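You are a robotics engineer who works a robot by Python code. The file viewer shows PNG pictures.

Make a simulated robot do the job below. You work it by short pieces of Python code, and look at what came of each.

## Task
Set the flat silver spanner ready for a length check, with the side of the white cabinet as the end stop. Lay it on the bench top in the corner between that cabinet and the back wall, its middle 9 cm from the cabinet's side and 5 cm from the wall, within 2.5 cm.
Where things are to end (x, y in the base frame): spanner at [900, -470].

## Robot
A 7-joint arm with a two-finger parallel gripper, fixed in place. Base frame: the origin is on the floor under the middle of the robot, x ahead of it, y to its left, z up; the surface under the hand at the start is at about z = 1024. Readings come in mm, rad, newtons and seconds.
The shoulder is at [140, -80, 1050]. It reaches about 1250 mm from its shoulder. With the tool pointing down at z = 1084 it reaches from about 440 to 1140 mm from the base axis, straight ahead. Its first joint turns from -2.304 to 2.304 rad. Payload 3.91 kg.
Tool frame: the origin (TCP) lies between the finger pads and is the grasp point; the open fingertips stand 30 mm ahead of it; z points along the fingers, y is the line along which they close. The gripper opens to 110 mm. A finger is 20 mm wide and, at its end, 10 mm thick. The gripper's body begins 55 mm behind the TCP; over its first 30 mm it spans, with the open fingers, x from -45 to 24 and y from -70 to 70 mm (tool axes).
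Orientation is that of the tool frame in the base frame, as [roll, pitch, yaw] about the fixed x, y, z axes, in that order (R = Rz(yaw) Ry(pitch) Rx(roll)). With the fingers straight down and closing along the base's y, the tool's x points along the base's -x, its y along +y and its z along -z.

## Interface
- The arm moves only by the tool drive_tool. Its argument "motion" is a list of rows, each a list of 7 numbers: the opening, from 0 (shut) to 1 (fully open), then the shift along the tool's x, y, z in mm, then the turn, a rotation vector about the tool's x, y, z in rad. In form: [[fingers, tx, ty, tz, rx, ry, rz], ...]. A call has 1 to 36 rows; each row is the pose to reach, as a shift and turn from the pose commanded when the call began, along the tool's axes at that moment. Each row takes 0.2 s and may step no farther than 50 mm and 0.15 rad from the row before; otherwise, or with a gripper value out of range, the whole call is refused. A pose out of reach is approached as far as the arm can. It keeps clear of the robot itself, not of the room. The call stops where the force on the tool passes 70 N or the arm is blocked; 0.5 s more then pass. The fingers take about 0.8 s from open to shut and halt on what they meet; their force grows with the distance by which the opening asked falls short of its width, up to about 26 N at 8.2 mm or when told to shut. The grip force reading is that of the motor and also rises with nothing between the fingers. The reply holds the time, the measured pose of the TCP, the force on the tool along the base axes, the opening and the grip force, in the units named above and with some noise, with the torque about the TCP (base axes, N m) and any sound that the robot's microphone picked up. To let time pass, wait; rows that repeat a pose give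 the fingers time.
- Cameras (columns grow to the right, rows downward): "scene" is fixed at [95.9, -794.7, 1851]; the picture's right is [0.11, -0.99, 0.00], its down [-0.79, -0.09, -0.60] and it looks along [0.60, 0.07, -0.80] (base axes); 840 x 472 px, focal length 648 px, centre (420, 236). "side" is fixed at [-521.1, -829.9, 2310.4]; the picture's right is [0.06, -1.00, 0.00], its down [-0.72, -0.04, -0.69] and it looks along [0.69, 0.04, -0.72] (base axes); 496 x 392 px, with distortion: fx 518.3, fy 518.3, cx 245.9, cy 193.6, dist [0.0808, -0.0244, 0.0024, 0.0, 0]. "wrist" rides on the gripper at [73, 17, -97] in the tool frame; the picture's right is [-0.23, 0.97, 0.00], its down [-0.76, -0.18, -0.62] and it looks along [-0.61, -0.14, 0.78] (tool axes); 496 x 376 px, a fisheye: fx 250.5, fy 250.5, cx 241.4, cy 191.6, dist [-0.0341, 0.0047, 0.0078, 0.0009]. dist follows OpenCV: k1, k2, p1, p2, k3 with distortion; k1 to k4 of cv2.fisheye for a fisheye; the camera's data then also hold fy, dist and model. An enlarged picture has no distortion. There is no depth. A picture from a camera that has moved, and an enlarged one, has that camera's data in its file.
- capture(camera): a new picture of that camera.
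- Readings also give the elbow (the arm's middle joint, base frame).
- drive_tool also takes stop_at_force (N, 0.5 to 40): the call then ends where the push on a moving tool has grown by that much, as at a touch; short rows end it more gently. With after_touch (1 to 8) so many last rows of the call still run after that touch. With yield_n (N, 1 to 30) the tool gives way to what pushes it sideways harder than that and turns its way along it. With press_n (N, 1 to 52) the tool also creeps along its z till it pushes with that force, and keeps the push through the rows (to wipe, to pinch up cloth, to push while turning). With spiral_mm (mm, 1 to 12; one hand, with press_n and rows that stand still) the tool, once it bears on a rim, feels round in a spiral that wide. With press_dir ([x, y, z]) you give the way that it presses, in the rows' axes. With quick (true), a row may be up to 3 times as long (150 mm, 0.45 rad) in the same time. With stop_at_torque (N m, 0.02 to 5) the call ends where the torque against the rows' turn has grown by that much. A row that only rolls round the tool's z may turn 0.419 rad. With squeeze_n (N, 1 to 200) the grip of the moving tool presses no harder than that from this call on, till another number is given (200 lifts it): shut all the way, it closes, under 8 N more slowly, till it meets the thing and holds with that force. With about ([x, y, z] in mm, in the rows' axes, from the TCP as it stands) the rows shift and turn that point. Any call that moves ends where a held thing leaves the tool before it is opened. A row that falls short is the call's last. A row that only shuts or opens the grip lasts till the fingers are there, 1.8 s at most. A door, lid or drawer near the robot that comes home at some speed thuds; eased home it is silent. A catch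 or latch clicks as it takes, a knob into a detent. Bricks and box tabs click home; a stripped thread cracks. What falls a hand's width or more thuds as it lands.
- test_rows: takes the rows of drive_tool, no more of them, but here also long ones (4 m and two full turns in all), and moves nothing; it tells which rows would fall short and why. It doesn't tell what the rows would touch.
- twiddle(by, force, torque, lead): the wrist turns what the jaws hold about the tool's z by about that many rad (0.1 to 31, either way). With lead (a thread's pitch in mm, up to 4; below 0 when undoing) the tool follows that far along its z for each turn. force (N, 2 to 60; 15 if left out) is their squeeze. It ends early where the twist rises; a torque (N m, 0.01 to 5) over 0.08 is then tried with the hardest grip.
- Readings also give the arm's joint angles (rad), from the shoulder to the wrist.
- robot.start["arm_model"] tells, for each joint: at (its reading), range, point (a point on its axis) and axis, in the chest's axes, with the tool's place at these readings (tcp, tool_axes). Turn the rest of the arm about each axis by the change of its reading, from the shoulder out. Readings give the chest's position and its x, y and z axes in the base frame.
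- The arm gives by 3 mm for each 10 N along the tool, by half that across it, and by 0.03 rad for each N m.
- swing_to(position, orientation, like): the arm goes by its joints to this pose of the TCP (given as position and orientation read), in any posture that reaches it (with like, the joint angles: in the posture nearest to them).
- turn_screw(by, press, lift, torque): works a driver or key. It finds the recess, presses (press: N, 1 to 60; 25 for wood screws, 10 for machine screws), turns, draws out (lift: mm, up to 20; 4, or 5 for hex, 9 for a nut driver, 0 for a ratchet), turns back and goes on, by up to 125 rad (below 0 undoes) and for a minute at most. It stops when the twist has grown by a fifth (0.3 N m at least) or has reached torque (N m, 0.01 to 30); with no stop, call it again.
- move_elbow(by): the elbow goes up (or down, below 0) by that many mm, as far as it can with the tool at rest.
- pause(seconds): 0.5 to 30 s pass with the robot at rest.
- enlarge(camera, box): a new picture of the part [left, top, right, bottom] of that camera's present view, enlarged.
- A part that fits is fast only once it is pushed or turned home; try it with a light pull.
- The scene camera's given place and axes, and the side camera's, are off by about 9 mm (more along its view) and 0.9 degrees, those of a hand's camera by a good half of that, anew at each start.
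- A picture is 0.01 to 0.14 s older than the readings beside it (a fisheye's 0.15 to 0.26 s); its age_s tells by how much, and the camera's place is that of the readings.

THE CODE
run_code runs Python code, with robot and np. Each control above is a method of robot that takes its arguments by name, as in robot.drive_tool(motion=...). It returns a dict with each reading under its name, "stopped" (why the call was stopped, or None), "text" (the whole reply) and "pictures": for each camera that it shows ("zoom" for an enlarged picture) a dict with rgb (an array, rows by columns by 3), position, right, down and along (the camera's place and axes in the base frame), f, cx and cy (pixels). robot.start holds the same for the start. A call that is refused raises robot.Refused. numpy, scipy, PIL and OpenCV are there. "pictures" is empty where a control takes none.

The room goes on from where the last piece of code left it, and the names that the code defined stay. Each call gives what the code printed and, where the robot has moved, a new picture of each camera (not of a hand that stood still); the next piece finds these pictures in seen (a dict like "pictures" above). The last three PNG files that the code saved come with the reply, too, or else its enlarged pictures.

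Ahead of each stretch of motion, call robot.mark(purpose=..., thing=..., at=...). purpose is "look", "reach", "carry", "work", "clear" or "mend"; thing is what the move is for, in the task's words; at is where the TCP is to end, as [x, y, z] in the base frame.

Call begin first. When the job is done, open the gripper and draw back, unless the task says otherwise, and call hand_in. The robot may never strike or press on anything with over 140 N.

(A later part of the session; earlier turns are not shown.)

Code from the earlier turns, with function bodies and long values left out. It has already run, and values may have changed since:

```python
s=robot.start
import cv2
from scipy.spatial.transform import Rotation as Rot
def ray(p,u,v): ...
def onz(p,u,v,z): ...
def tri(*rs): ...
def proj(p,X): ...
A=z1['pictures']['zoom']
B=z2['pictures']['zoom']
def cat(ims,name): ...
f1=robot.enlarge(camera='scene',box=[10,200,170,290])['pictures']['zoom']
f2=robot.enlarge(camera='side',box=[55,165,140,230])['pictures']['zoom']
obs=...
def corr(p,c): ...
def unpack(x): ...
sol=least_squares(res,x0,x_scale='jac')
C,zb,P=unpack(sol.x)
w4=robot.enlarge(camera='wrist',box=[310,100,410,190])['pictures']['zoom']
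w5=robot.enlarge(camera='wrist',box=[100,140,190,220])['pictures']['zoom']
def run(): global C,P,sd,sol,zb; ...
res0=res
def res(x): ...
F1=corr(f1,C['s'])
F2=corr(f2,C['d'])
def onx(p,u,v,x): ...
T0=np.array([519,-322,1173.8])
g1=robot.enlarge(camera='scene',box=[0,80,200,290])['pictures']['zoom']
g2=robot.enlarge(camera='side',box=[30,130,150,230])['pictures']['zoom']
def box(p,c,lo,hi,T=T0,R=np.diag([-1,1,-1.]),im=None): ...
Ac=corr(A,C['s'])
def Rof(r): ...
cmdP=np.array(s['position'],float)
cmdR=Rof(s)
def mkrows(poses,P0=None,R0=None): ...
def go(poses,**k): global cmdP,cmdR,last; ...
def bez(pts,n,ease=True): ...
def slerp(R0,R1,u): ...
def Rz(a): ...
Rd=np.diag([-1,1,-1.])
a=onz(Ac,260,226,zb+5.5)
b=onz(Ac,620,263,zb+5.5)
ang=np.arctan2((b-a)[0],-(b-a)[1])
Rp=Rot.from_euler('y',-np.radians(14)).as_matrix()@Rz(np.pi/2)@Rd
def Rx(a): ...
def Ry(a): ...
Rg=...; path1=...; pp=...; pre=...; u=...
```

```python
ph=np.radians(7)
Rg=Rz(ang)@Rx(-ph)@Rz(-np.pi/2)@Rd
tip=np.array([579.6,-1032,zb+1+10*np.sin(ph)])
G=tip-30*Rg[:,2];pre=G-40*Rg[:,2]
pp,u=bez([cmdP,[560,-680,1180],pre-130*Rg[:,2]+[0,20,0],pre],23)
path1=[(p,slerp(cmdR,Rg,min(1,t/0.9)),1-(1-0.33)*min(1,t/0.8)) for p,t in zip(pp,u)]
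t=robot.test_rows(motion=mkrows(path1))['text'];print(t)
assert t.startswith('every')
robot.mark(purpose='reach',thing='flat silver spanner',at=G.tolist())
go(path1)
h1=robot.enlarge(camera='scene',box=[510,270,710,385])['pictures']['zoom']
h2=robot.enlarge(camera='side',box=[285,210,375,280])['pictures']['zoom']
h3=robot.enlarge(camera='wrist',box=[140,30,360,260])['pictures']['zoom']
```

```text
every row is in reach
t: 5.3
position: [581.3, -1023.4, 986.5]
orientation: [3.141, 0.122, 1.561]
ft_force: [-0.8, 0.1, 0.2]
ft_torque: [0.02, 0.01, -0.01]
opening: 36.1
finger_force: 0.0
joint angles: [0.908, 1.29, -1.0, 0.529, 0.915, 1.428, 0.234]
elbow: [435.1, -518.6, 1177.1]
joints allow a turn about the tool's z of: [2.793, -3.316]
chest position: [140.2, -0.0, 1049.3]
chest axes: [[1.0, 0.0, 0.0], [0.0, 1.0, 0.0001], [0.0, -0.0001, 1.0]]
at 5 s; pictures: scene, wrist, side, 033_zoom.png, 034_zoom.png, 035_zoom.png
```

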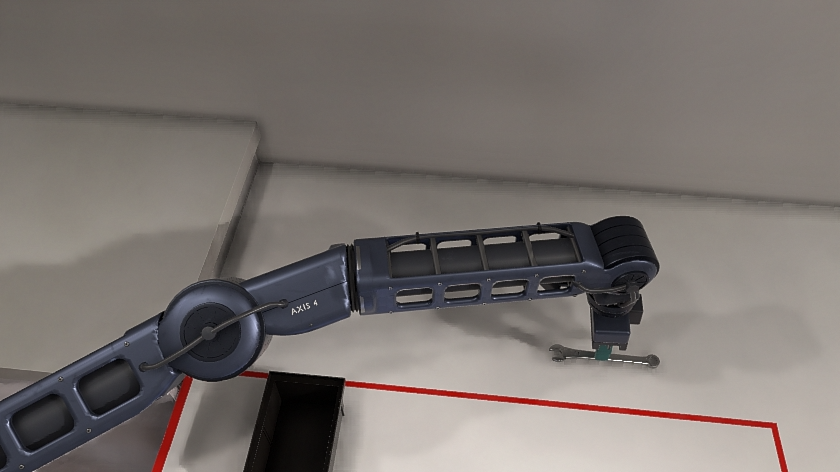

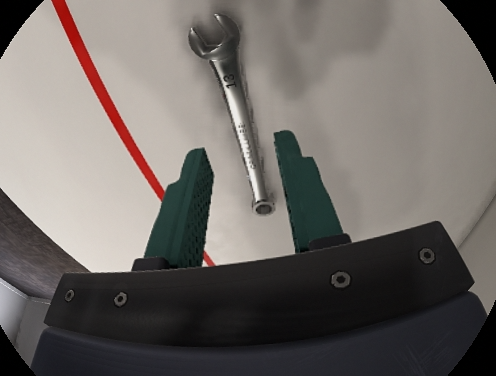

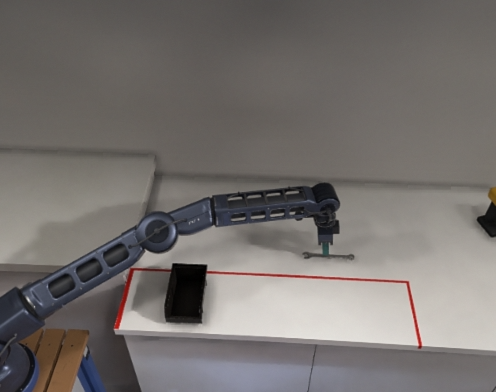

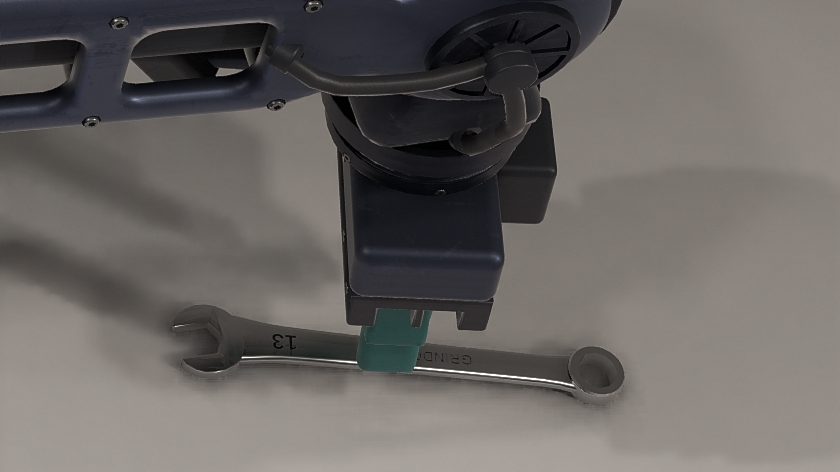

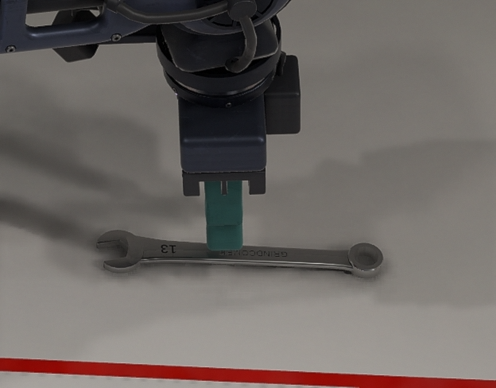

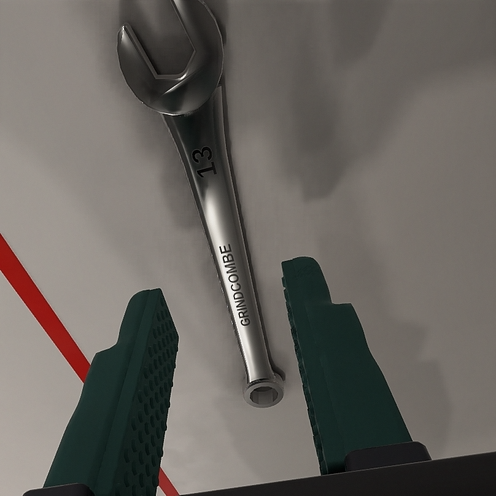

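```python
H3=corr(h3,C['w'])
for n,a_,w_ in [('ring',(688,264),(264,394)),('13',(263,226),(204,161)),('jaw2',(124,252),(126,24)),('E',(374,239),(224,246)),('G',(519,251),(245,325))]:
    print(n,tri(ray(Ac,*a_),ray(H3,*w_)),onz(H3,*w_,zb+6).round(1),onz(Ac,*a_,zb+6).round(1))
r=robot.capture(camera='wrist');print(r['text'])
Tm=np.array(r['position']);Rm=Rof(r)
for sy in(-1,1):
    for sx in(-1,1):print(sx,sy,proj(H3,Tm+Rm@[10*sx,18*sy,30]),proj(corr(h1,C['s']),Tm+Rm@[10*sx,26*sy,30]))
h4=robot.enlarge(camera='scene',box=[605,340,675,380])['pictures']['zoom']
h5=robot.enlarge(camera='wrist',box=[225,150,300,225])['pictures']['zoom']
```

```text
ring (array([  578.4, -1111. ,   927.6]), [0.3, 0.3]) [  578.1 -1117.    922.9] [  580.7 -1112.4   922.9]
13 (array([ 579.2, -994.3,  924.9]), [1.2, 1.2]) [ 579.2 -996.2  922.9] [ 579.8 -993.4  922.9]
jaw2 (array([ 568.3, -956. ,  920.8]), [1.7, 1.7]) [ 568.5 -957.5  922.9] [ 567.3 -954.   922.9]
E (array([  578.1, -1024.9,   925.9]), [1.1, 1.1]) [  578.2 -1027.8   922.9] [  579.  -1024.6   922.9]
G (array([  578.2, -1064.6,   926.4]), [0.5, 0.5]) [  578.  -1068.1   922.9] [  579.6 -1065.2   922.9]
taken
Traceback (most recent call last):
  File "code11", line 6, in <module>
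    Tm=np.array(r['position']);Rm=Rof(r)
                ~^^^^^^^^^^^^
KeyError: 'position'
at 5 s; pictures: none, as the robot has not moved
```

```python
zl=[983,978,973,968,963.5,960,957.5,956,954.8,953.8,952.8,951.8,950.8,949.8,948.8,947.8,946.8,945.8]
P0=cmdP.copy();poses=[]
for z in zl:
    f=min(1,(P0[2]-z)/(P0[2]-958))
    poses.append((np.array([P0[0]+(577.6-P0[0])*f,P0[1]+(-1028.3-P0[1])*f,z]),Rg,.33))
robot.mark(purpose='reach',thing='flat silver spanner',at=[578.5,-1028.3,950])
go(poses,stop_at_force=3)
h1=robot.enlarge(camera='scene',box=[535,310,675,389])['pictures']['zoom']
h3=robot.enlarge(camera='wrist',box=[170,70,330,230])['pictures']['zoom']
```

```text
t: 9.2
position: [577.5, -1027.6, 945.6]
orientation: [3.141, 0.122, 1.561]
ft_force: [-0.1, 0.3, 1.4]
ft_torque: [0.0, 0.02, 0.01]
opening: 36.1
finger_force: 0.3
joint angles: [0.911, 1.323, -0.981, 0.546, 0.915, 1.381, 0.225]
elbow: [438.1, -520.6, 1158.5]
joints allow a turn about the tool's z of: [2.793, -3.316]
chest position: [140.2, -0.0, 1049.3]
chest axes: [[1.0, 0.0, 0.0], [0.0, 1.0, 0.0001], [0.0, -0.0001, 1.0]]
at 9 s; pictures: scene, wrist, side, 039_zoom.png, 040_zoom.png
```

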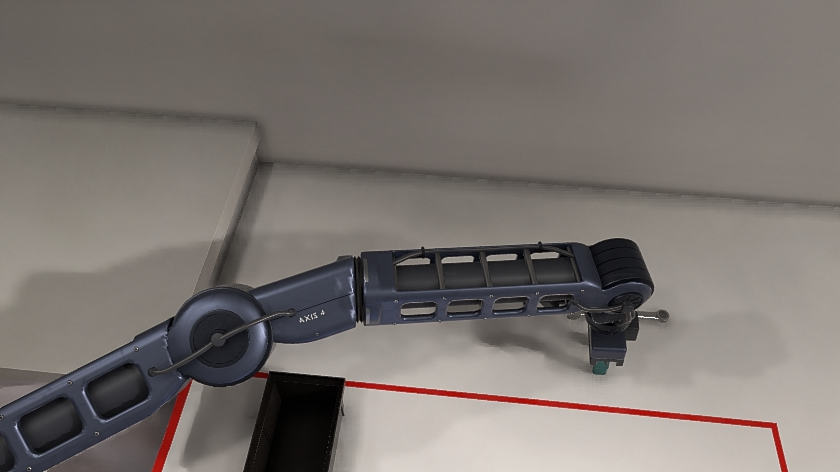

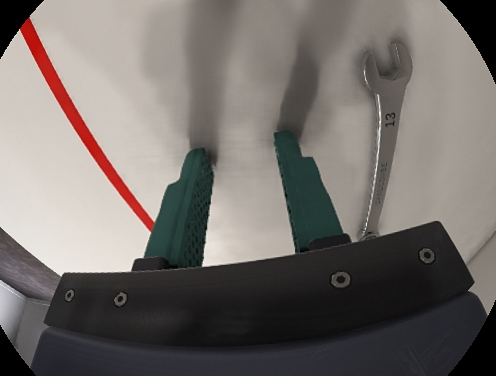

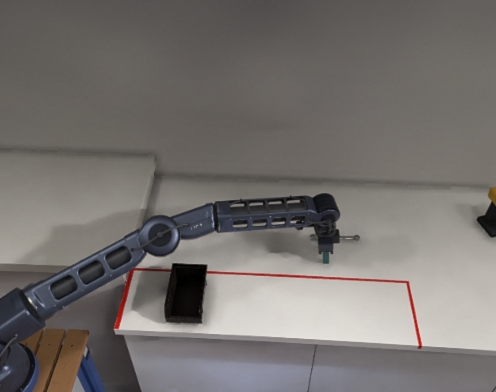

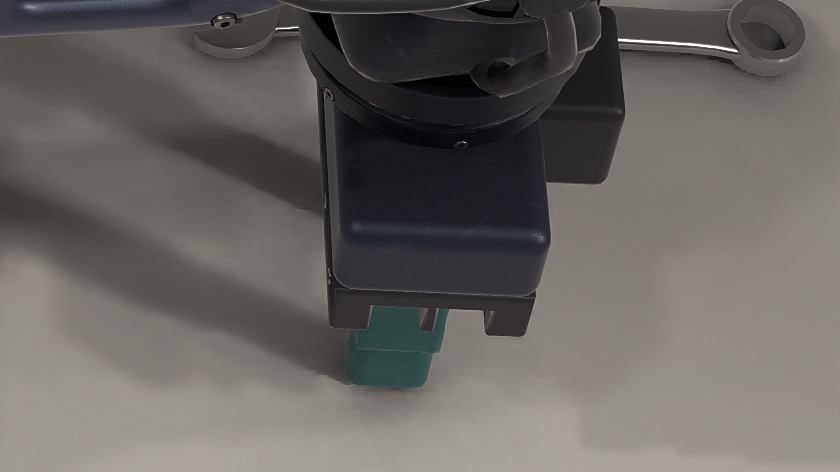

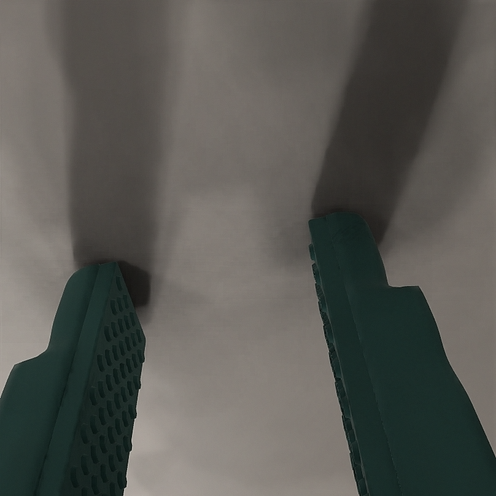

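```python
k1=robot.enlarge(camera='scene',box=[550,280,690,359])['pictures']['zoom']
k2=robot.enlarge(camera='side',box=[295,205,378,270])['pictures']['zoom']
k3=robot.enlarge(camera='wrist',box=[320,25,450,155])['pictures']['zoom']
k4=robot.enlarge(camera='wrist',box=[325,145,430,250])['pictures']['zoom']
cat([k1['rgb'],k2['rgb']],'a.png');cat([k3['rgb'],k4['rgb']],'b.png')
print(onz(corr(h1,C['s']),767,23,zb+8), last['stopped'])
```

```text
[  666.6   -1137.617   924.902] None
at 9 s; pictures: a.png, b.png
```

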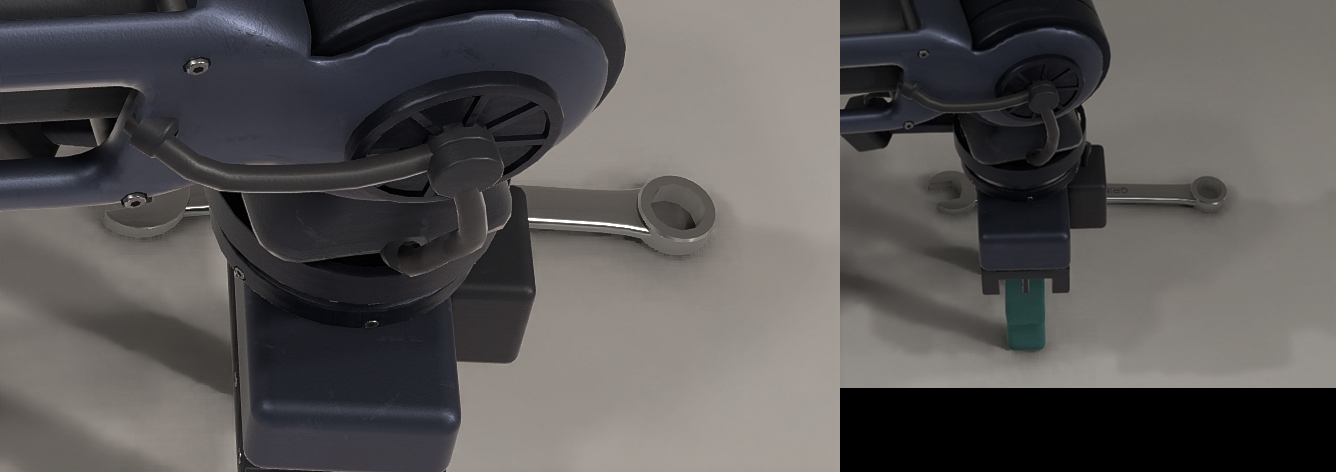

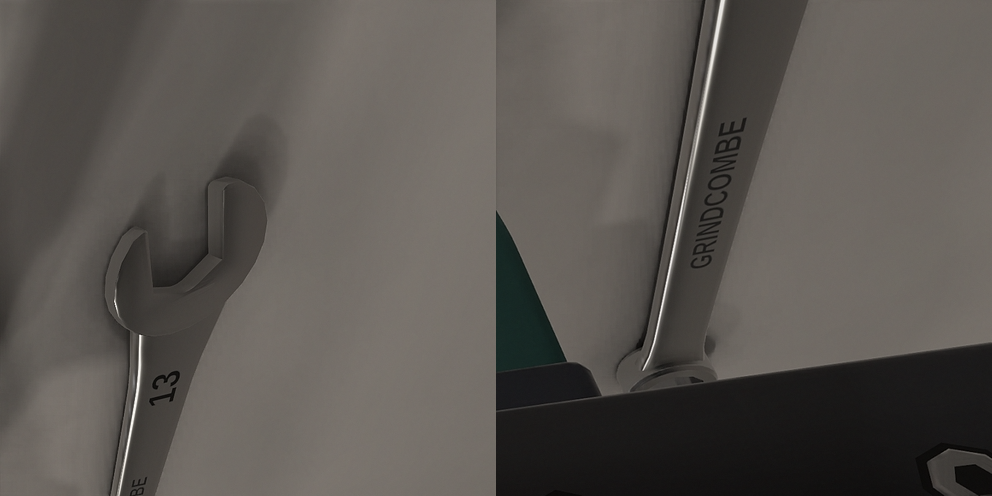

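```python
def uncorr(q,c):
    R=Rot.from_rotvec(c[3:6]).as_matrix();M=np.array([q['right'],q['down'],q['along']]).T@R.T
    p=dict(q);p['position']=q['position']-M@c[:3];p['right'],p['down'],p['along']=M.T;return p
h3o=uncorr(H3,C['w'])
obs['ring'].append(('w',h3o,264,394))
new={'t13':[('s',A,263,226),('d',B,167,181),('w',h3o,204,161)],
'tE':[('s',A,373,239),('w',h3o,224,246)],'tG':[('s',A,519,251),('w',h3o,245,325)],
'nring':[('s',k1,678,204),('d',k2,370,189)],
'njaw1':[('d',k2,87,185),('w',k3,226,184)],'njaw2':[('d',k2,96,204),('w',k3,145,232)],
'nG':[('d',k2,289,191),('w',k4,205,267)],
}
xs=sol.x.copy()
for n in new:
    obs[n]=new[n];xs=np.r_[xs,onz(new[n][0][1],*new[n][0][2:],923)]
names=list(obs);res1=res
def res(x):
    C,zb,P=unpack(x)
    return np.r_[res1(x),[(P['n'+k][2]-P[j][2])/.5 for k,j in(('ring','ring'),('jaw1','jaw1'),('jaw2','jaw2'),('G','tG'))],[(P[k][2]-zb-5.5)/1.5 for k in('t13','tE','tG')],(zb-914.6)/1]
x0=xs;run()
for n,p,uv in [('13',k3,(165,387)),('E',k4,(237,122)),('G',k4,(205,267)),('neck',k4,(180,355))]:print(n,onz(corr(p,C['w']),*uv,P['tE'][2]))
```

```text
17.669161874203613 {'s': array([ -0.763,   6.591, -19.433,  -0.003,   0.003,   0.003]), 'd': array([ 1.301, -6.666, -0.265,  0.013, -0.   ,  0.005]), 'w': array([ 0.153, -1.485, 11.232, -0.006, -0.005, -0.002])} 914.878485748702 0.8594486469870012
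cabF [ 417.5 -398.2 1023.2] [0.9 0.9 1.3] [array([0.3, 0.3]), array([-1.4, -1.2]), array([ 0.2, -0.2])]
cabB [ 944.8 -398.4 1023.2] [2.7 1.7 1.4] [array([-0.1, -0.4]), array([0.2, 0.7])]
cabFlow [ 417.6 -397.7  983.4] [1.1 1.1 2.2] [array([-1. ,  0.1]), array([2.8, 0.1])]
redI [ 486.2 -397.3  914.9] [1.1 1.  1. ] [array([ 0.2, -0.3]), array([-0.3,  0.6])]
benchB [ 943.  -382.5  914.9] [2.5 1.6 1. ] [array([ 0.1, -0.5]), array([-0.1,  1. ])]
jaw1 [ 581.3 -953.3  919.9] [1.2 1.1 1.4] [array([-0.3, -1.4]), array([0.1, 1.5]), array([-1.8, -0.7])]
jaw2 [ 566.1 -957.2  920.9] [1.2 1.1 1.4] [array([-0. ,  0.5]), array([ 0.1, -0.3]), array([0.5, 0.7])]
ring [  578.  -1115.8   923.2] [1.2 1.3 1.5] [array([ 0.3, -0.1]), array([-0.2,  0.3]), array([-0. , -0.7])]
binL [ 466.4 -534.9  989.8] [1.2 1.  2.1] [array([-0. , -0.1]), array([-0.2,  0.5]), array([-0.4,  1.1])]
binR [ 465.7 -647.3  993.1] [1.1 0.9 1.9] [array([-0.2,  0.4]), array([ 0.2, -0.4]), array([0.2, 0.9])]
fa [ 528.6 -266.3 1143.8] [1.  0.9 1.1] [array([ 0.3, -0.2]), array([ 0.2, -1. ]), array([-0.1, -0.6])]
fb [ 508.7 -266.3 1143.8] [0.9 0.9 1.2] [array([0.2, 0.8]), array([-0.7, -1.4]), array([-0.4,  0.3])]
redR [  486.8 -1282.6   914.9] [1.4 1.5 1. ] [array([-0.1,  0. ]), array([ 0.3, -0.1])]
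redF [ 271.4 -398.6  915. ] [1.2 1.1 1. ] [array([-0.3,  1.2]), array([0.1, 1.3])]
fc [ 528.6 -377.9 1144.1] [1.  1.  1.2] [array([ 0.3, -0. ])]
fd [ 508.8 -377.7 1144.2] [0.9 1.  1.3] [array([ 0.3, -0.1])]
t13 [ 578.9 -996.8  920.3] [1.  1.1 1.4] [array([-0.8,  0.1]), array([ 1.7, -0.5]), array([-0.2,  0.1])]
tE [  577.9 -1028.2   920.7] [1.  1.2 1.4] [array([ 0.6, -0.1]), array([-0.4, -1.2])]
tG [  578.5 -1069.4   920.1] [1.1 1.3 1.2] [array([0.3, 0.8]), array([ 1.6, -1.7])]
nring [  664.8 -1142.2   923.2] [1.5 1.5 1.6] [array([0.3, 0. ]), array([-0.7, -0.1])]
njaw1 [ 661.4 -978.7  919.9] [1.4 1.1 1.5] [array([ 0.5, -0. ]), array([-0.1, -0.2])]
njaw2 [ 647.1 -983.1  920.8] [1.3 1.1 1.5] [array([-0.3, -0.9]), array([-0.3,  0.1])]
nG [  663.4 -1095.2   919.9] [1.3 1.7 1.3] [array([-1.5, -0.1]), array([0.1, 1.4])]
13 [  660.365 -1021.303   920.68 ]
E [  660.684 -1053.133   920.68 ]
G [  662.765 -1093.564   920.68 ]
neck [  663.182 -1127.065   920.68 ]
at 9 s; pictures: none, as the robot has not moved
```

```python
ang=np.radians(1.8);ph=np.radians(22)
Rg2=Rz(ang)@Rx(-ph)@Rz(-np.pi/2)@Rd
tip=np.array([661.1,-1055,zb+10*np.sin(ph)])
G=tip-30*Rg2[:,2];pre=G+[0,0,13]
pp,u=bez([cmdP,cmdP+[0,0,38],pre+[0,0,24],pre],9)
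path=[(p,slerp(cmdR,Rg2,min(1,t/0.72)),.33) for p,t in zip(pp,u)]
t=robot.test_rows(motion=mkrows(path+[(G-[0,0,3],Rg2,.33)]))['text'];print(G,t)
assert t.startswith('every')
robot.mark(purpose='mend',thing='flat silver spanner',at=pre.tolist())
go(path)
h3=robot.enlarge(camera='wrist',box=[140,30,360,260])['pictures']['zoom']
h2=robot.enlarge(camera='side',box=[295,205,378,270])['pictures']['zoom']
```

```text
[  660.747 -1043.767   946.44 ] every row is in reach
t: 11.6
position: [659.9, -1045.3, 958.7]
orientation: [3.141, 0.386, 1.601]
ft_force: [-0.5, 0.2, 0.4]
ft_torque: [0.0, -0.03, 0.0]
opening: 36.1
finger_force: 0.2
joint angles: [0.848, 1.353, -1.023, 0.471, 0.867, 1.164, 0.319]
elbow: [464.6, -505.8, 1146.7]
joints allow a turn about the tool's z of: [2.618, -3.316]
chest position: [140.3, -0.0, 1049.3]
chest axes: [[1.0, 0.0, -0.0001], [0.0, 1.0, 0.0001], [0.0001, -0.0001, 1.0]]
at 12 s; pictures: scene, wrist, side, 048_zoom.png, 049_zoom.png
```

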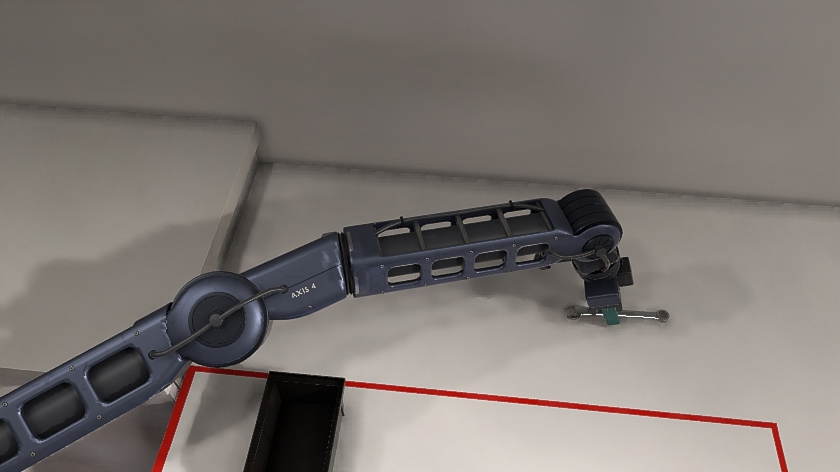

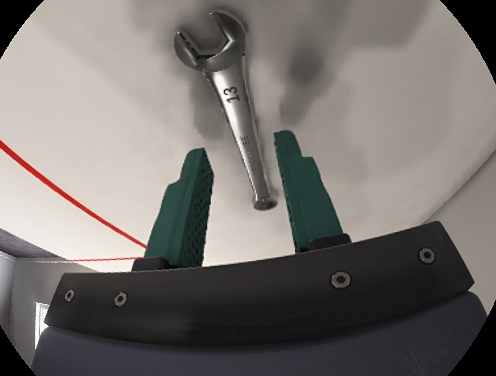

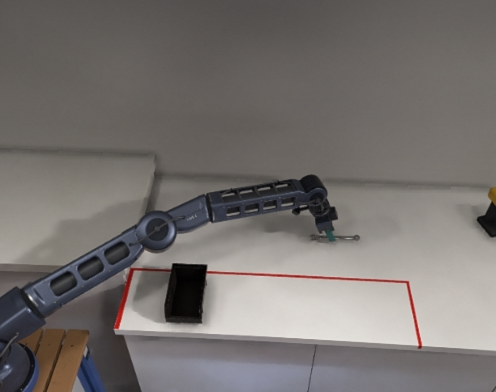

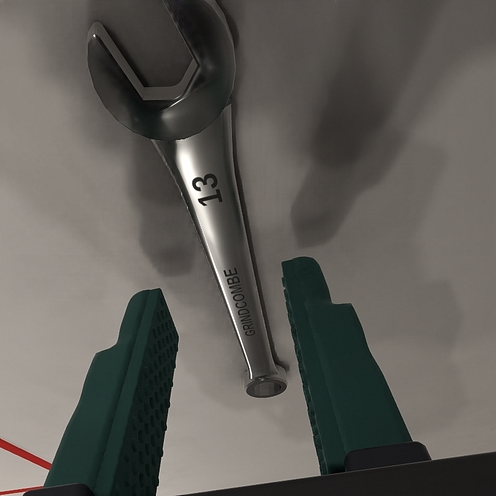

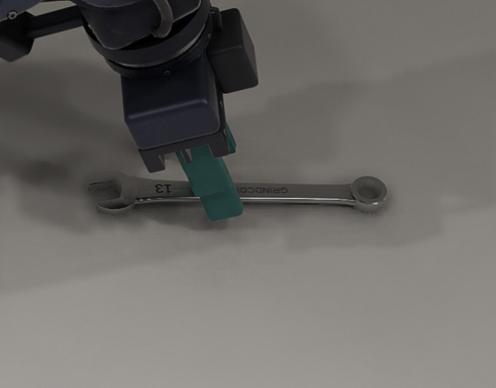

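```python
H=corr(h3,C['w'])
print(tri(ray(H,207,190),ray(corr(k3,C['w']),165,387)),tri(ray(H,230,269),ray(corr(k4,C['w']),237,122)),onz(H,266,385,923))
poses=[(np.array([G[0]+.3,G[1],z]),Rg2,.33) for z in (955,951.5,949,947.5,946.5,945.6,944.8,944,943.2)]
robot.mark(purpose='reach',thing='flat silver spanner',at=G.tolist())
go(poses,stop_at_force=2.5);print(last['stopped'])
h3=robot.enlarge(camera='wrist',box=[170,70,330,230])['pictures']['zoom']
```

```text
(array([  661.6, -1023.5,   919.8]), [1.3, 1.3]) (array([  662.1, -1055.9,   919.4]), [1.1, 1.1]) [  665.248 -1141.197   923.   ]
t: 13.7
position: [660.5, -1042.5, 945.5]
orientation: [3.141, 0.387, 1.601]
ft_force: [-1.1, 0.9, 1.7]
ft_torque: [-0.03, -0.01, -0.01]
opening: 36.4
finger_force: 0.0
joint angles: [0.838, 1.358, -1.016, 0.497, 0.866, 1.141, 0.312]
elbow: [470.0, -502.6, 1142.8]
joints allow a turn about the tool's z of: [2.618, -3.316]
chest position: [140.2, -0.0, 1049.3]
chest axes: [[1.0, 0.0, 0.0], [0.0, 1.0, 0.0001], [0.0, -0.0001, 1.0]]
stopped in row 8: the force on the tool changed by as much as was asked; the commanded pose now lies on the row's line, as far along as the tool got
stopped in row 8: the force on the tool changed by as much as was asked; the commanded pose now lies on the row's line, as far along as the tool got
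at 14 s; pictures: scene, wrist, side, 052_zoom.png
```

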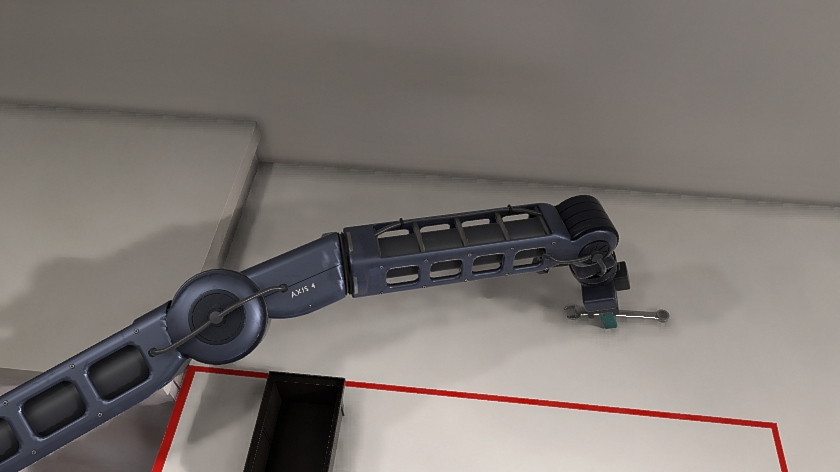

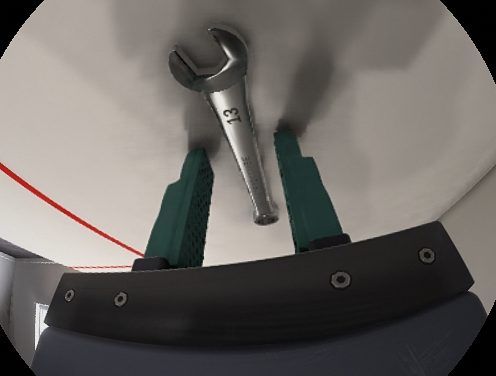

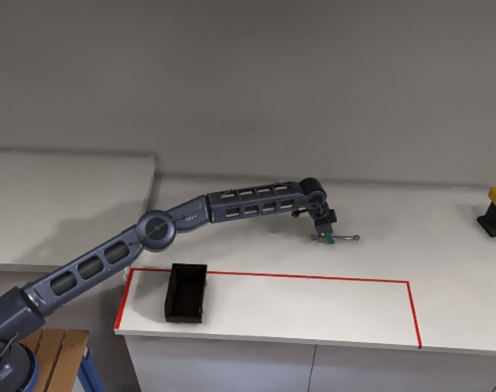

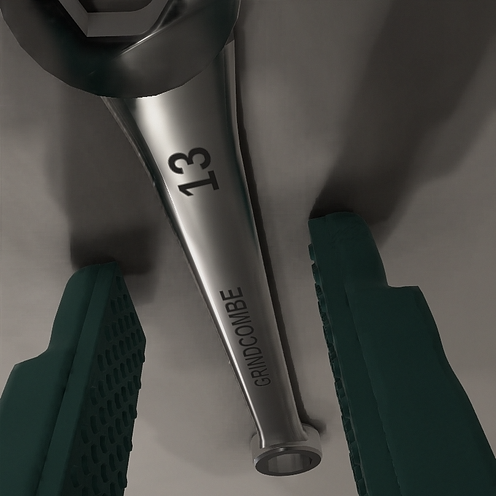

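```python
p=cmdP+[1.0,-1.0,0.3]
robot.mark(purpose='reach',thing='flat silver spanner',at=p.tolist())
go([(p,cmdR,0.0)]*2)
h3=robot.enlarge(camera='wrist',box=[140,20,360,250])['pictures']['zoom']
h1=robot.enlarge(camera='scene',box=[550,270,690,349])['pictures']['zoom']
```

```text
t: 14.6
position: [661.3, -1043.2, 948.3]
orientation: [3.141, 0.387, 1.603]
ft_force: [-0.2, -1.8, 1.7]
ft_torque: [-0.04, 0.04, 0.02]
opening: 13.3
finger_force: 26.0
joint angles: [0.845, 1.361, -1.016, 0.48, 0.864, 1.148, 0.321]
elbow: [466.0, -503.9, 1141.0]
joints allow a turn about the tool's z of: [2.618, -3.316]
chest position: [140.2, -0.0, 1049.3]
chest axes: [[1.0, 0.0, 0.0], [0.0, 1.0, 0.0001], [0.0, -0.0001, 1.0]]
at 15 s; pictures: scene, wrist, side, 055_zoom.png, 056_zoom.png
```

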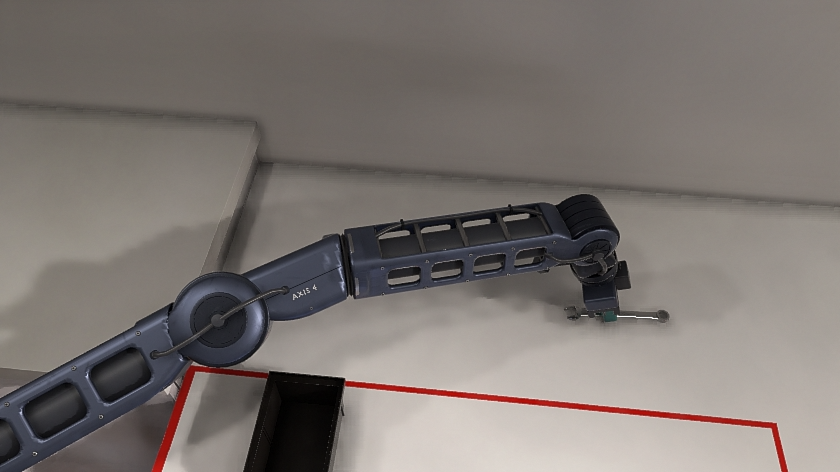

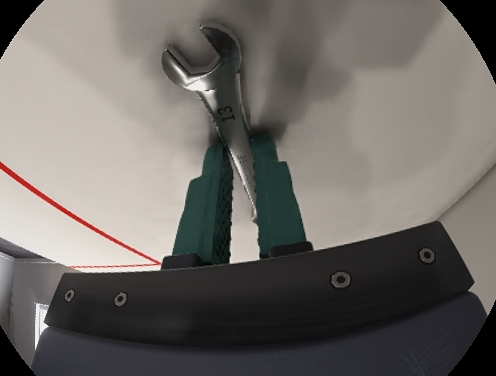

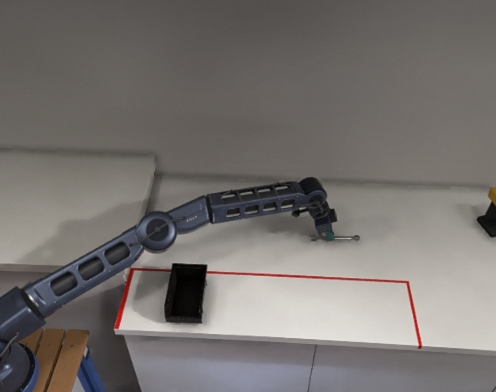

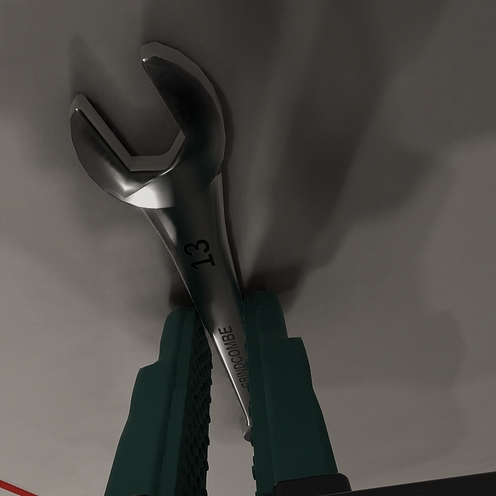

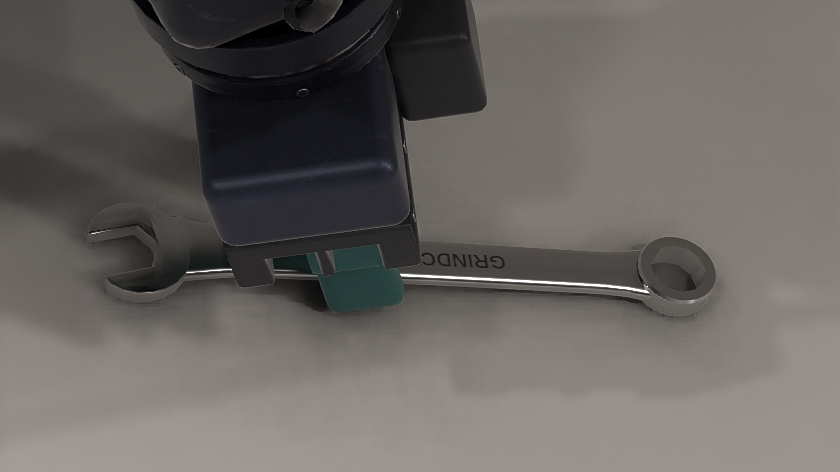

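```python
q1=robot.enlarge(camera='wrist',box=[200,110,280,190])['pictures']['zoom']
q2=robot.enlarge(camera='side',box=[305,220,360,262])['pictures']['zoom']
H=corr(h3,C['w'])
print(onz(H,199,254,919.8),onz(H,226,327,919.8), tri(ray(H,146,58),ray(corr(h1,C['s']),88,232)),tri(ray(H,77,110),ray(corr(h1,C['s']),105,279)),onz(corr(h1,C['s']),677,267,923.2))
cat([np.clip((q1['rgb']/255.)**.55*255,0,255).astype('uint8'),np.clip((q2['rgb']/255.)**.6*255,0,255).astype('uint8')],'a.png')
```

```text
[  659.312 -1023.587   919.8  ] [  660.516 -1055.781   919.8  ] (array([ 660.6, -980. ,  918.8]), [0.2, 0.2]) (array([ 645.6, -984.4,  919.4]), [0.5, 0.5]) [  663.673 -1141.747   923.2  ]
at 15 s; pictures: a.png
```

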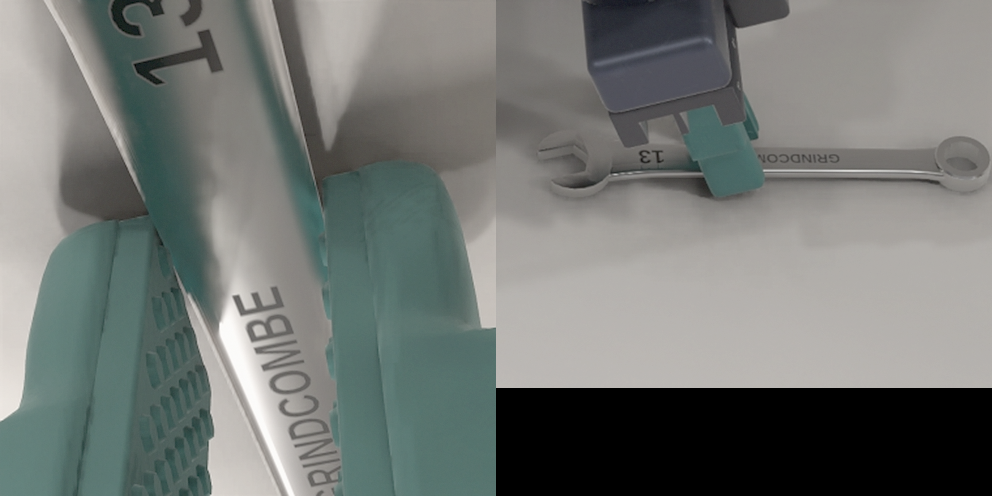

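```python
p0=cmdP.copy()
robot.mark(purpose='mend',thing='flat silver spanner',at=[661.3,-1044.5,945.5])
go([(p0,cmdR,.18),(p0+[0,-.8,-1.6],cmdR,.18),(p0+[0,-1.5,-3.0],cmdR,.18)])
```

```text
t: 16.3
position: [661.4, -1045.0, 946.6]
orientation: [3.141, 0.384, 1.603]
ft_force: [-0.7, 3.4, 6.9]
ft_torque: [0.07, 0.0, 0.01]
opening: 20.3
finger_force: 0.1
joint angles: [0.853, 1.367, -1.014, 0.461, 0.862, 1.155, 0.326]
elbow: [460.5, -505.9, 1137.8]
joints allow a turn about the tool's z of: [2.618, -3.316]
chest position: [140.2, 0.2, 1049.3]
chest axes: [[1.0, 0.0, 0.0001], [0.0, 1.0, -0.0001], [-0.0001, 0.0001, 1.0]]
at 16 s; pictures: scene, wrist, side
```

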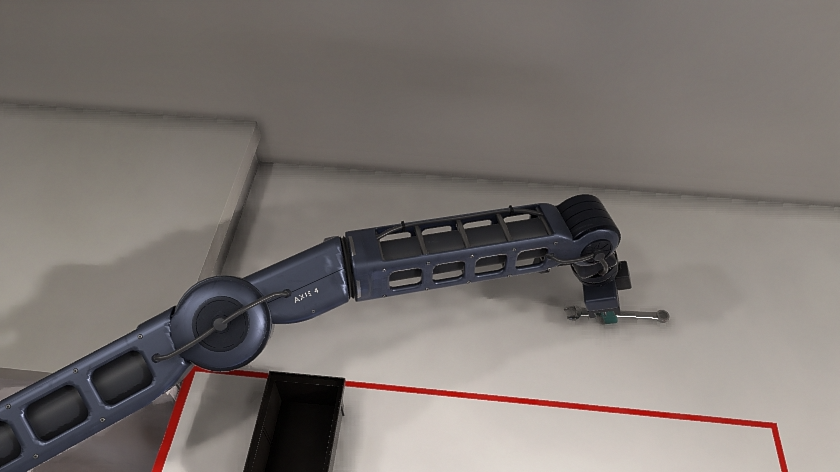

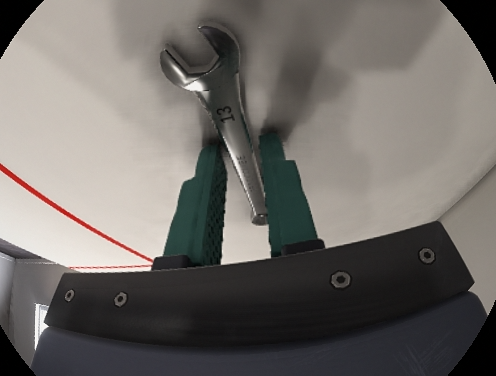

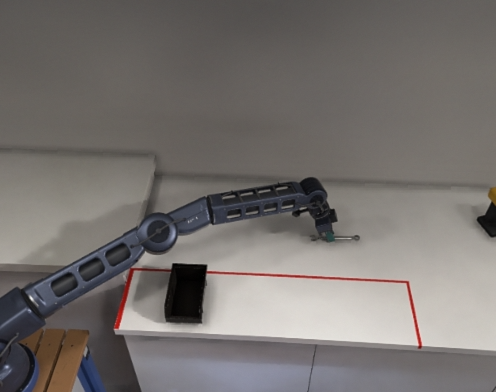

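```python
robot.mark(purpose='reach',thing='flat silver spanner',at=[661.4,-1045,946.5])
go([(cmdP+[0,0,.2],cmdR,0.0)]*2)
grasp=last
h3=robot.enlarge(camera='wrist',box=[140,20,360,250])['pictures']['zoom'];hg=h3
q1=robot.enlarge(camera='wrist',box=[200,110,280,190])['pictures']['zoom']
q2=robot.enlarge(camera='side',box=[305,220,360,262])['pictures']['zoom']
gam=lambda p,g=.6:np.clip((p['rgb']/255.)**g*255,0,255).astype('uint8')
cat([gam(h3),gam(q1),gam(q2)],'a.png')
```

```text
t: 17.2
position: [661.5, -1045.4, 946.6]
orientation: [3.141, 0.384, 1.603]
ft_force: [-0.3, 1.9, 7.1]
ft_torque: [0.1, -0.01, 0.02]
opening: 13.4
finger_force: 26.2
joint angles: [0.855, 1.368, -1.014, 0.456, 0.862, 1.157, 0.328]
elbow: [463.8, -509.4, 1136.8]
joints allow a turn about the tool's z of: [2.618, -3.316]
chest position: [140.1, 0.2, 1049.3]
chest axes: [[1.0, 0.0, 0.0001], [0.0, 1.0, -0.0001], [-0.0001, 0.0001, 1.0]]
at 17 s; pictures: scene, wrist, side, a.png
```

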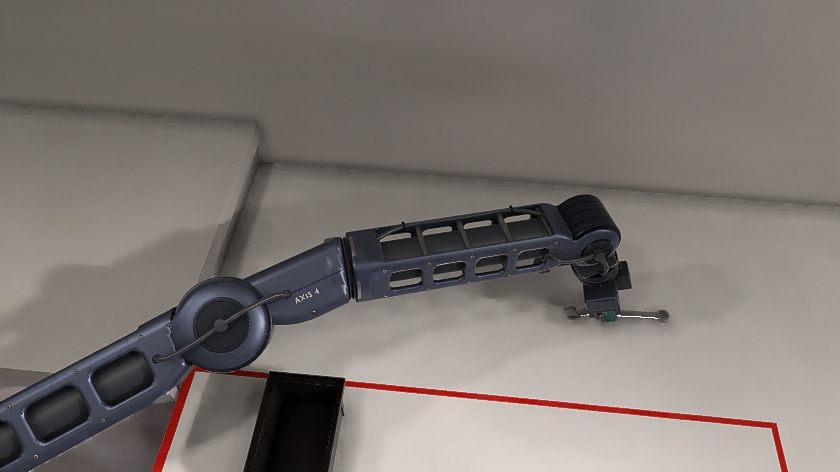

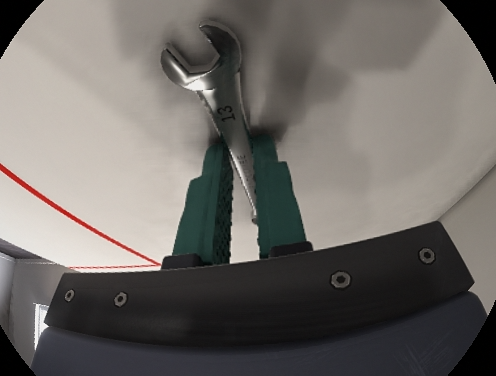

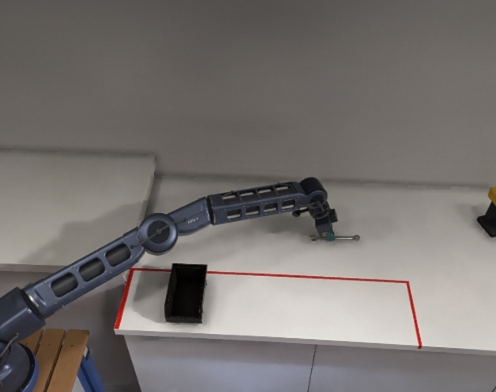

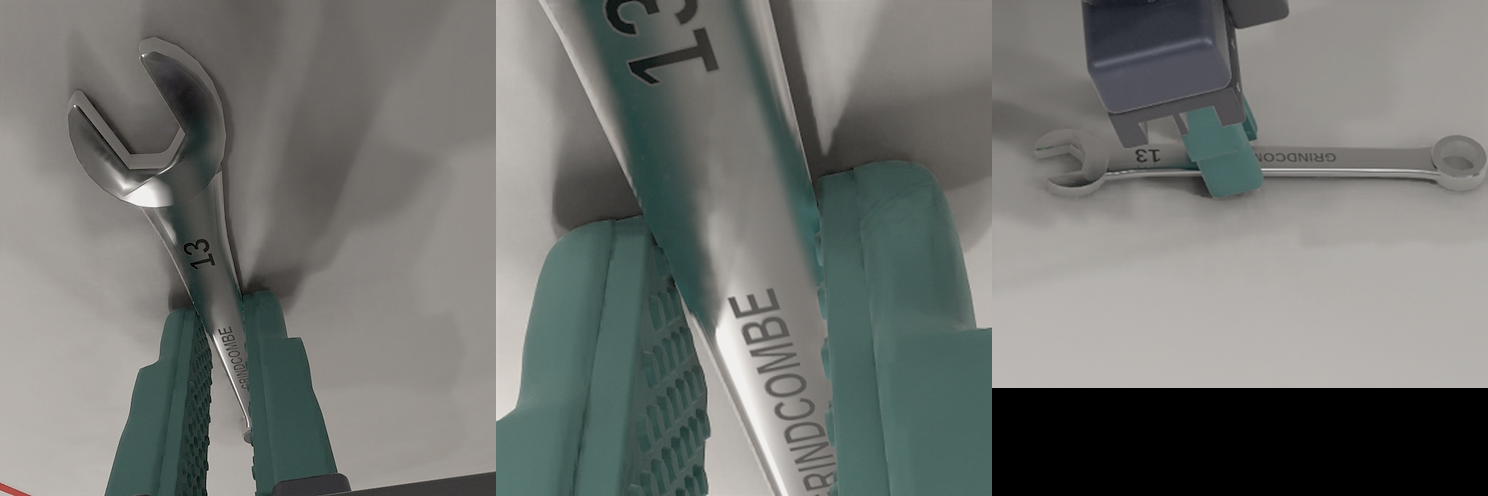

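```python
Tg=np.array(grasp['position']);Rgm=Rof(grasp)
M0=np.array([661.2,-1066.3,918.5]);mT=Rgm.T@(M0-Tg);print(mT)
cmdP=Tg-[0,0,1.5];cmdR=Rgm
yawT=np.pi-(1.603-np.pi/2);th=np.radians(15)
Rp=Ry(-th)@Rz(yawT)@Rgm
M1=np.array([870,-510,945.])
n=32
Ms=cmdP+cmdR@mT
pp,u=bez([Ms,Ms+[0,5,75],[680,-850,965],[790,-590,965],M1],n)
w=np.r_[0,0,.3,.6,.85,np.ones(n-10),.85,.65,.45,.25,.08];w=np.cumsum(w)/w.sum()
path=[]
for i,(m,t) in enumerate(zip(pp,w)):
    R=Ry(-th*np.clip((t-.5)/.5,0,1))@Rz(yawT*t)@Rgm
    path.append((m-R@mT,R,0.0))
prev=(cmdP,cmdR)
for p,R,o in path:
    print(p.round(0),(p+R@mT).round(0),round(np.linalg.norm(p-prev[0]),1),round(Rot.from_matrix(prev[1].T@R).magnitude(),3));prev=(p,R)
Pf=np.array([899,-469,921])-Rp@mT
t=robot.test_rows(motion=mkrows(path+[(Pf,Rp,0)]))['text'];print(t,Pf)
for c in ([22,-55,-55],[-22,-55,-55],[24,-52,-95],[-45,-20,-70],[-45,20,-70],[95,-5,-85]):print(c,(Pf+Rp@c).round(0))
```

```text
[-8.832 -0.993 33.875]
[  662. -1044.   951.] [  661. -1065.   923.] 6.0 0.0
[  662. -1041.   959.] [  662. -1062.   930.] 8.2 0.0
[  662. -1035.   967.] [  662. -1056.   939.] 10.3 0.036
[  662. -1025.   974.] [  663. -1046.   946.] 12.4 0.072
[  661. -1012.   980.] [  665. -1033.   952.] 14.2 0.102
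[ 661. -997.  985.] [  668. -1017.   957.] 15.8 0.119
[ 662. -980.  988.] [ 671. -999.  960.] 17.3 0.119
[ 664. -962.  991.] [ 675. -979.  963.] 18.7 0.119
[ 666. -942.  993.] [ 679. -958.  965.] 20.0 0.119
[ 670. -921.  995.] [ 685. -936.  967.] 21.2 0.119
[ 674. -899.  995.] [ 690. -912.  967.] 22.3 0.119
[ 679. -876.  996.] [ 697. -887.  968.] 23.2 0.119
[ 685. -853.  996.] [ 704. -862.  968.] 23.9 0.119
[ 692. -830.  996.] [ 712. -836.  968.] 24.5 0.119
[ 699. -806.  995.] [ 720. -810.  967.] 25.0 0.119
[ 708. -782.  994.] [ 729. -783.  966.] 25.2 0.119
[ 717. -759.  993.] [ 738. -757.  965.] 25.2 0.12
[ 726. -735.  992.] [ 748. -732.  964.] 25.1 0.121
[ 736. -713.  990.] [ 758. -707.  963.] 24.8 0.121
[ 747. -691.  989.] [ 768. -682.  962.] 24.4 0.121
[ 758. -670.  987.] [ 778. -659.  961.] 23.8 0.121
[ 769. -650.  985.] [ 789. -637.  959.] 23.0 0.121
[ 781. -631.  984.] [ 799. -616.  958.] 22.1 0.121
[ 792. -613.  982.] [ 809. -597.  956.] 21.0 0.121
[ 804. -597.  981.] [ 819. -580.  955.] 19.8 0.121
[ 815. -583.  979.] [ 829. -564.  953.] 18.4 0.121
[ 826. -570.  978.] [ 838. -550.  952.] 16.9 0.121
[ 835. -559.  976.] [ 846. -538.  950.] 15.1 0.103
[ 844. -549.  975.] [ 854. -528.  949.] 13.1 0.079
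[ 852. -541.  974.] [ 860. -520.  947.] 10.8 0.055
[ 858. -535.  973.] [ 866. -514.  946.] 8.5 0.03
[ 862. -531.  972.] [ 870. -510.  945.] 6.1 0.01
every row is in reach [ 890.788 -489.88   947.891]
[22, -55, -55] [ 933. -531. 1003.]
[-22, -55, -55] [ 929. -490. 1019.]
[24, -52, -95] [ 921. -548. 1038.]
[-45, -20, -70] [ 889. -474. 1032.]
[-45, 20, -70] [ 850. -474. 1022.]
[95, -5, -85] [ 884. -610.  991.]
at 17 s; pictures: scene, wrist, side
```

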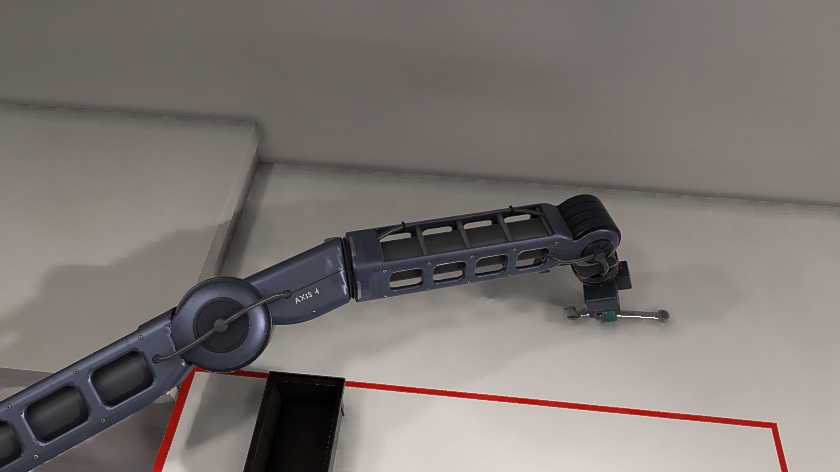

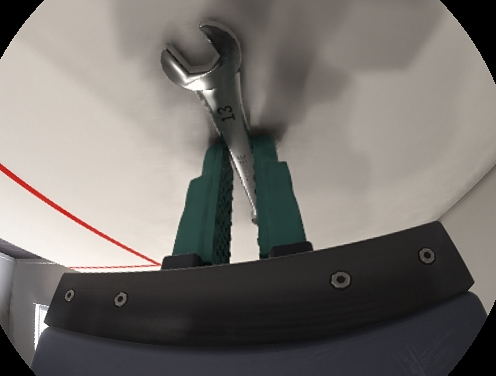

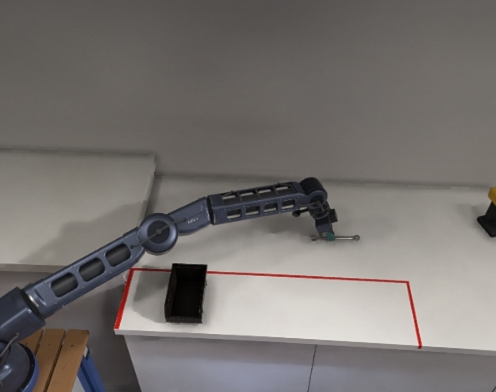

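```python
robot.mark(purpose='carry',thing='flat silver spanner',at=Pf.tolist())
go(path);print(last['stopped'],cmdP)
h3=robot.enlarge(camera='wrist',box=[140,20,360,250])['pictures']['zoom']
h1=robot.enlarge(camera='scene',box=[220,110,400,211])['pictures']['zoom']
h2=robot.enlarge(camera='side',box=[135,135,225,205])['pictures']['zoom']
cat([gam(hg),gam(h3)],'a.png');cat([gam(h1),gam(h2)],'b.png')
```

```text
t: 24.1
position: [863.8, -532.6, 973.0]
orientation: [-2.864, 0.37, -1.471]
ft_force: [1.0, 0.0, -0.3]
ft_torque: [0.05, 0.0, -0.01]
opening: 13.4
finger_force: 25.8
joint angles: [0.562, 0.799, -0.168, 1.367, 0.644, 1.133, -2.627]
elbow: [492.0, -314.2, 1393.6]
joints allow a turn about the tool's z of: [5.934, -1.396]
chest position: [140.3, -0.0, 1049.3]
chest axes: [[1.0, 0.0, -0.0001], [0.0, 1.0, 0.0001], [0.0001, -0.0001, 1.0]]
None [ 861.788 -530.88   971.891]
at 24 s; pictures: scene, wrist, side, a.png, b.png
```

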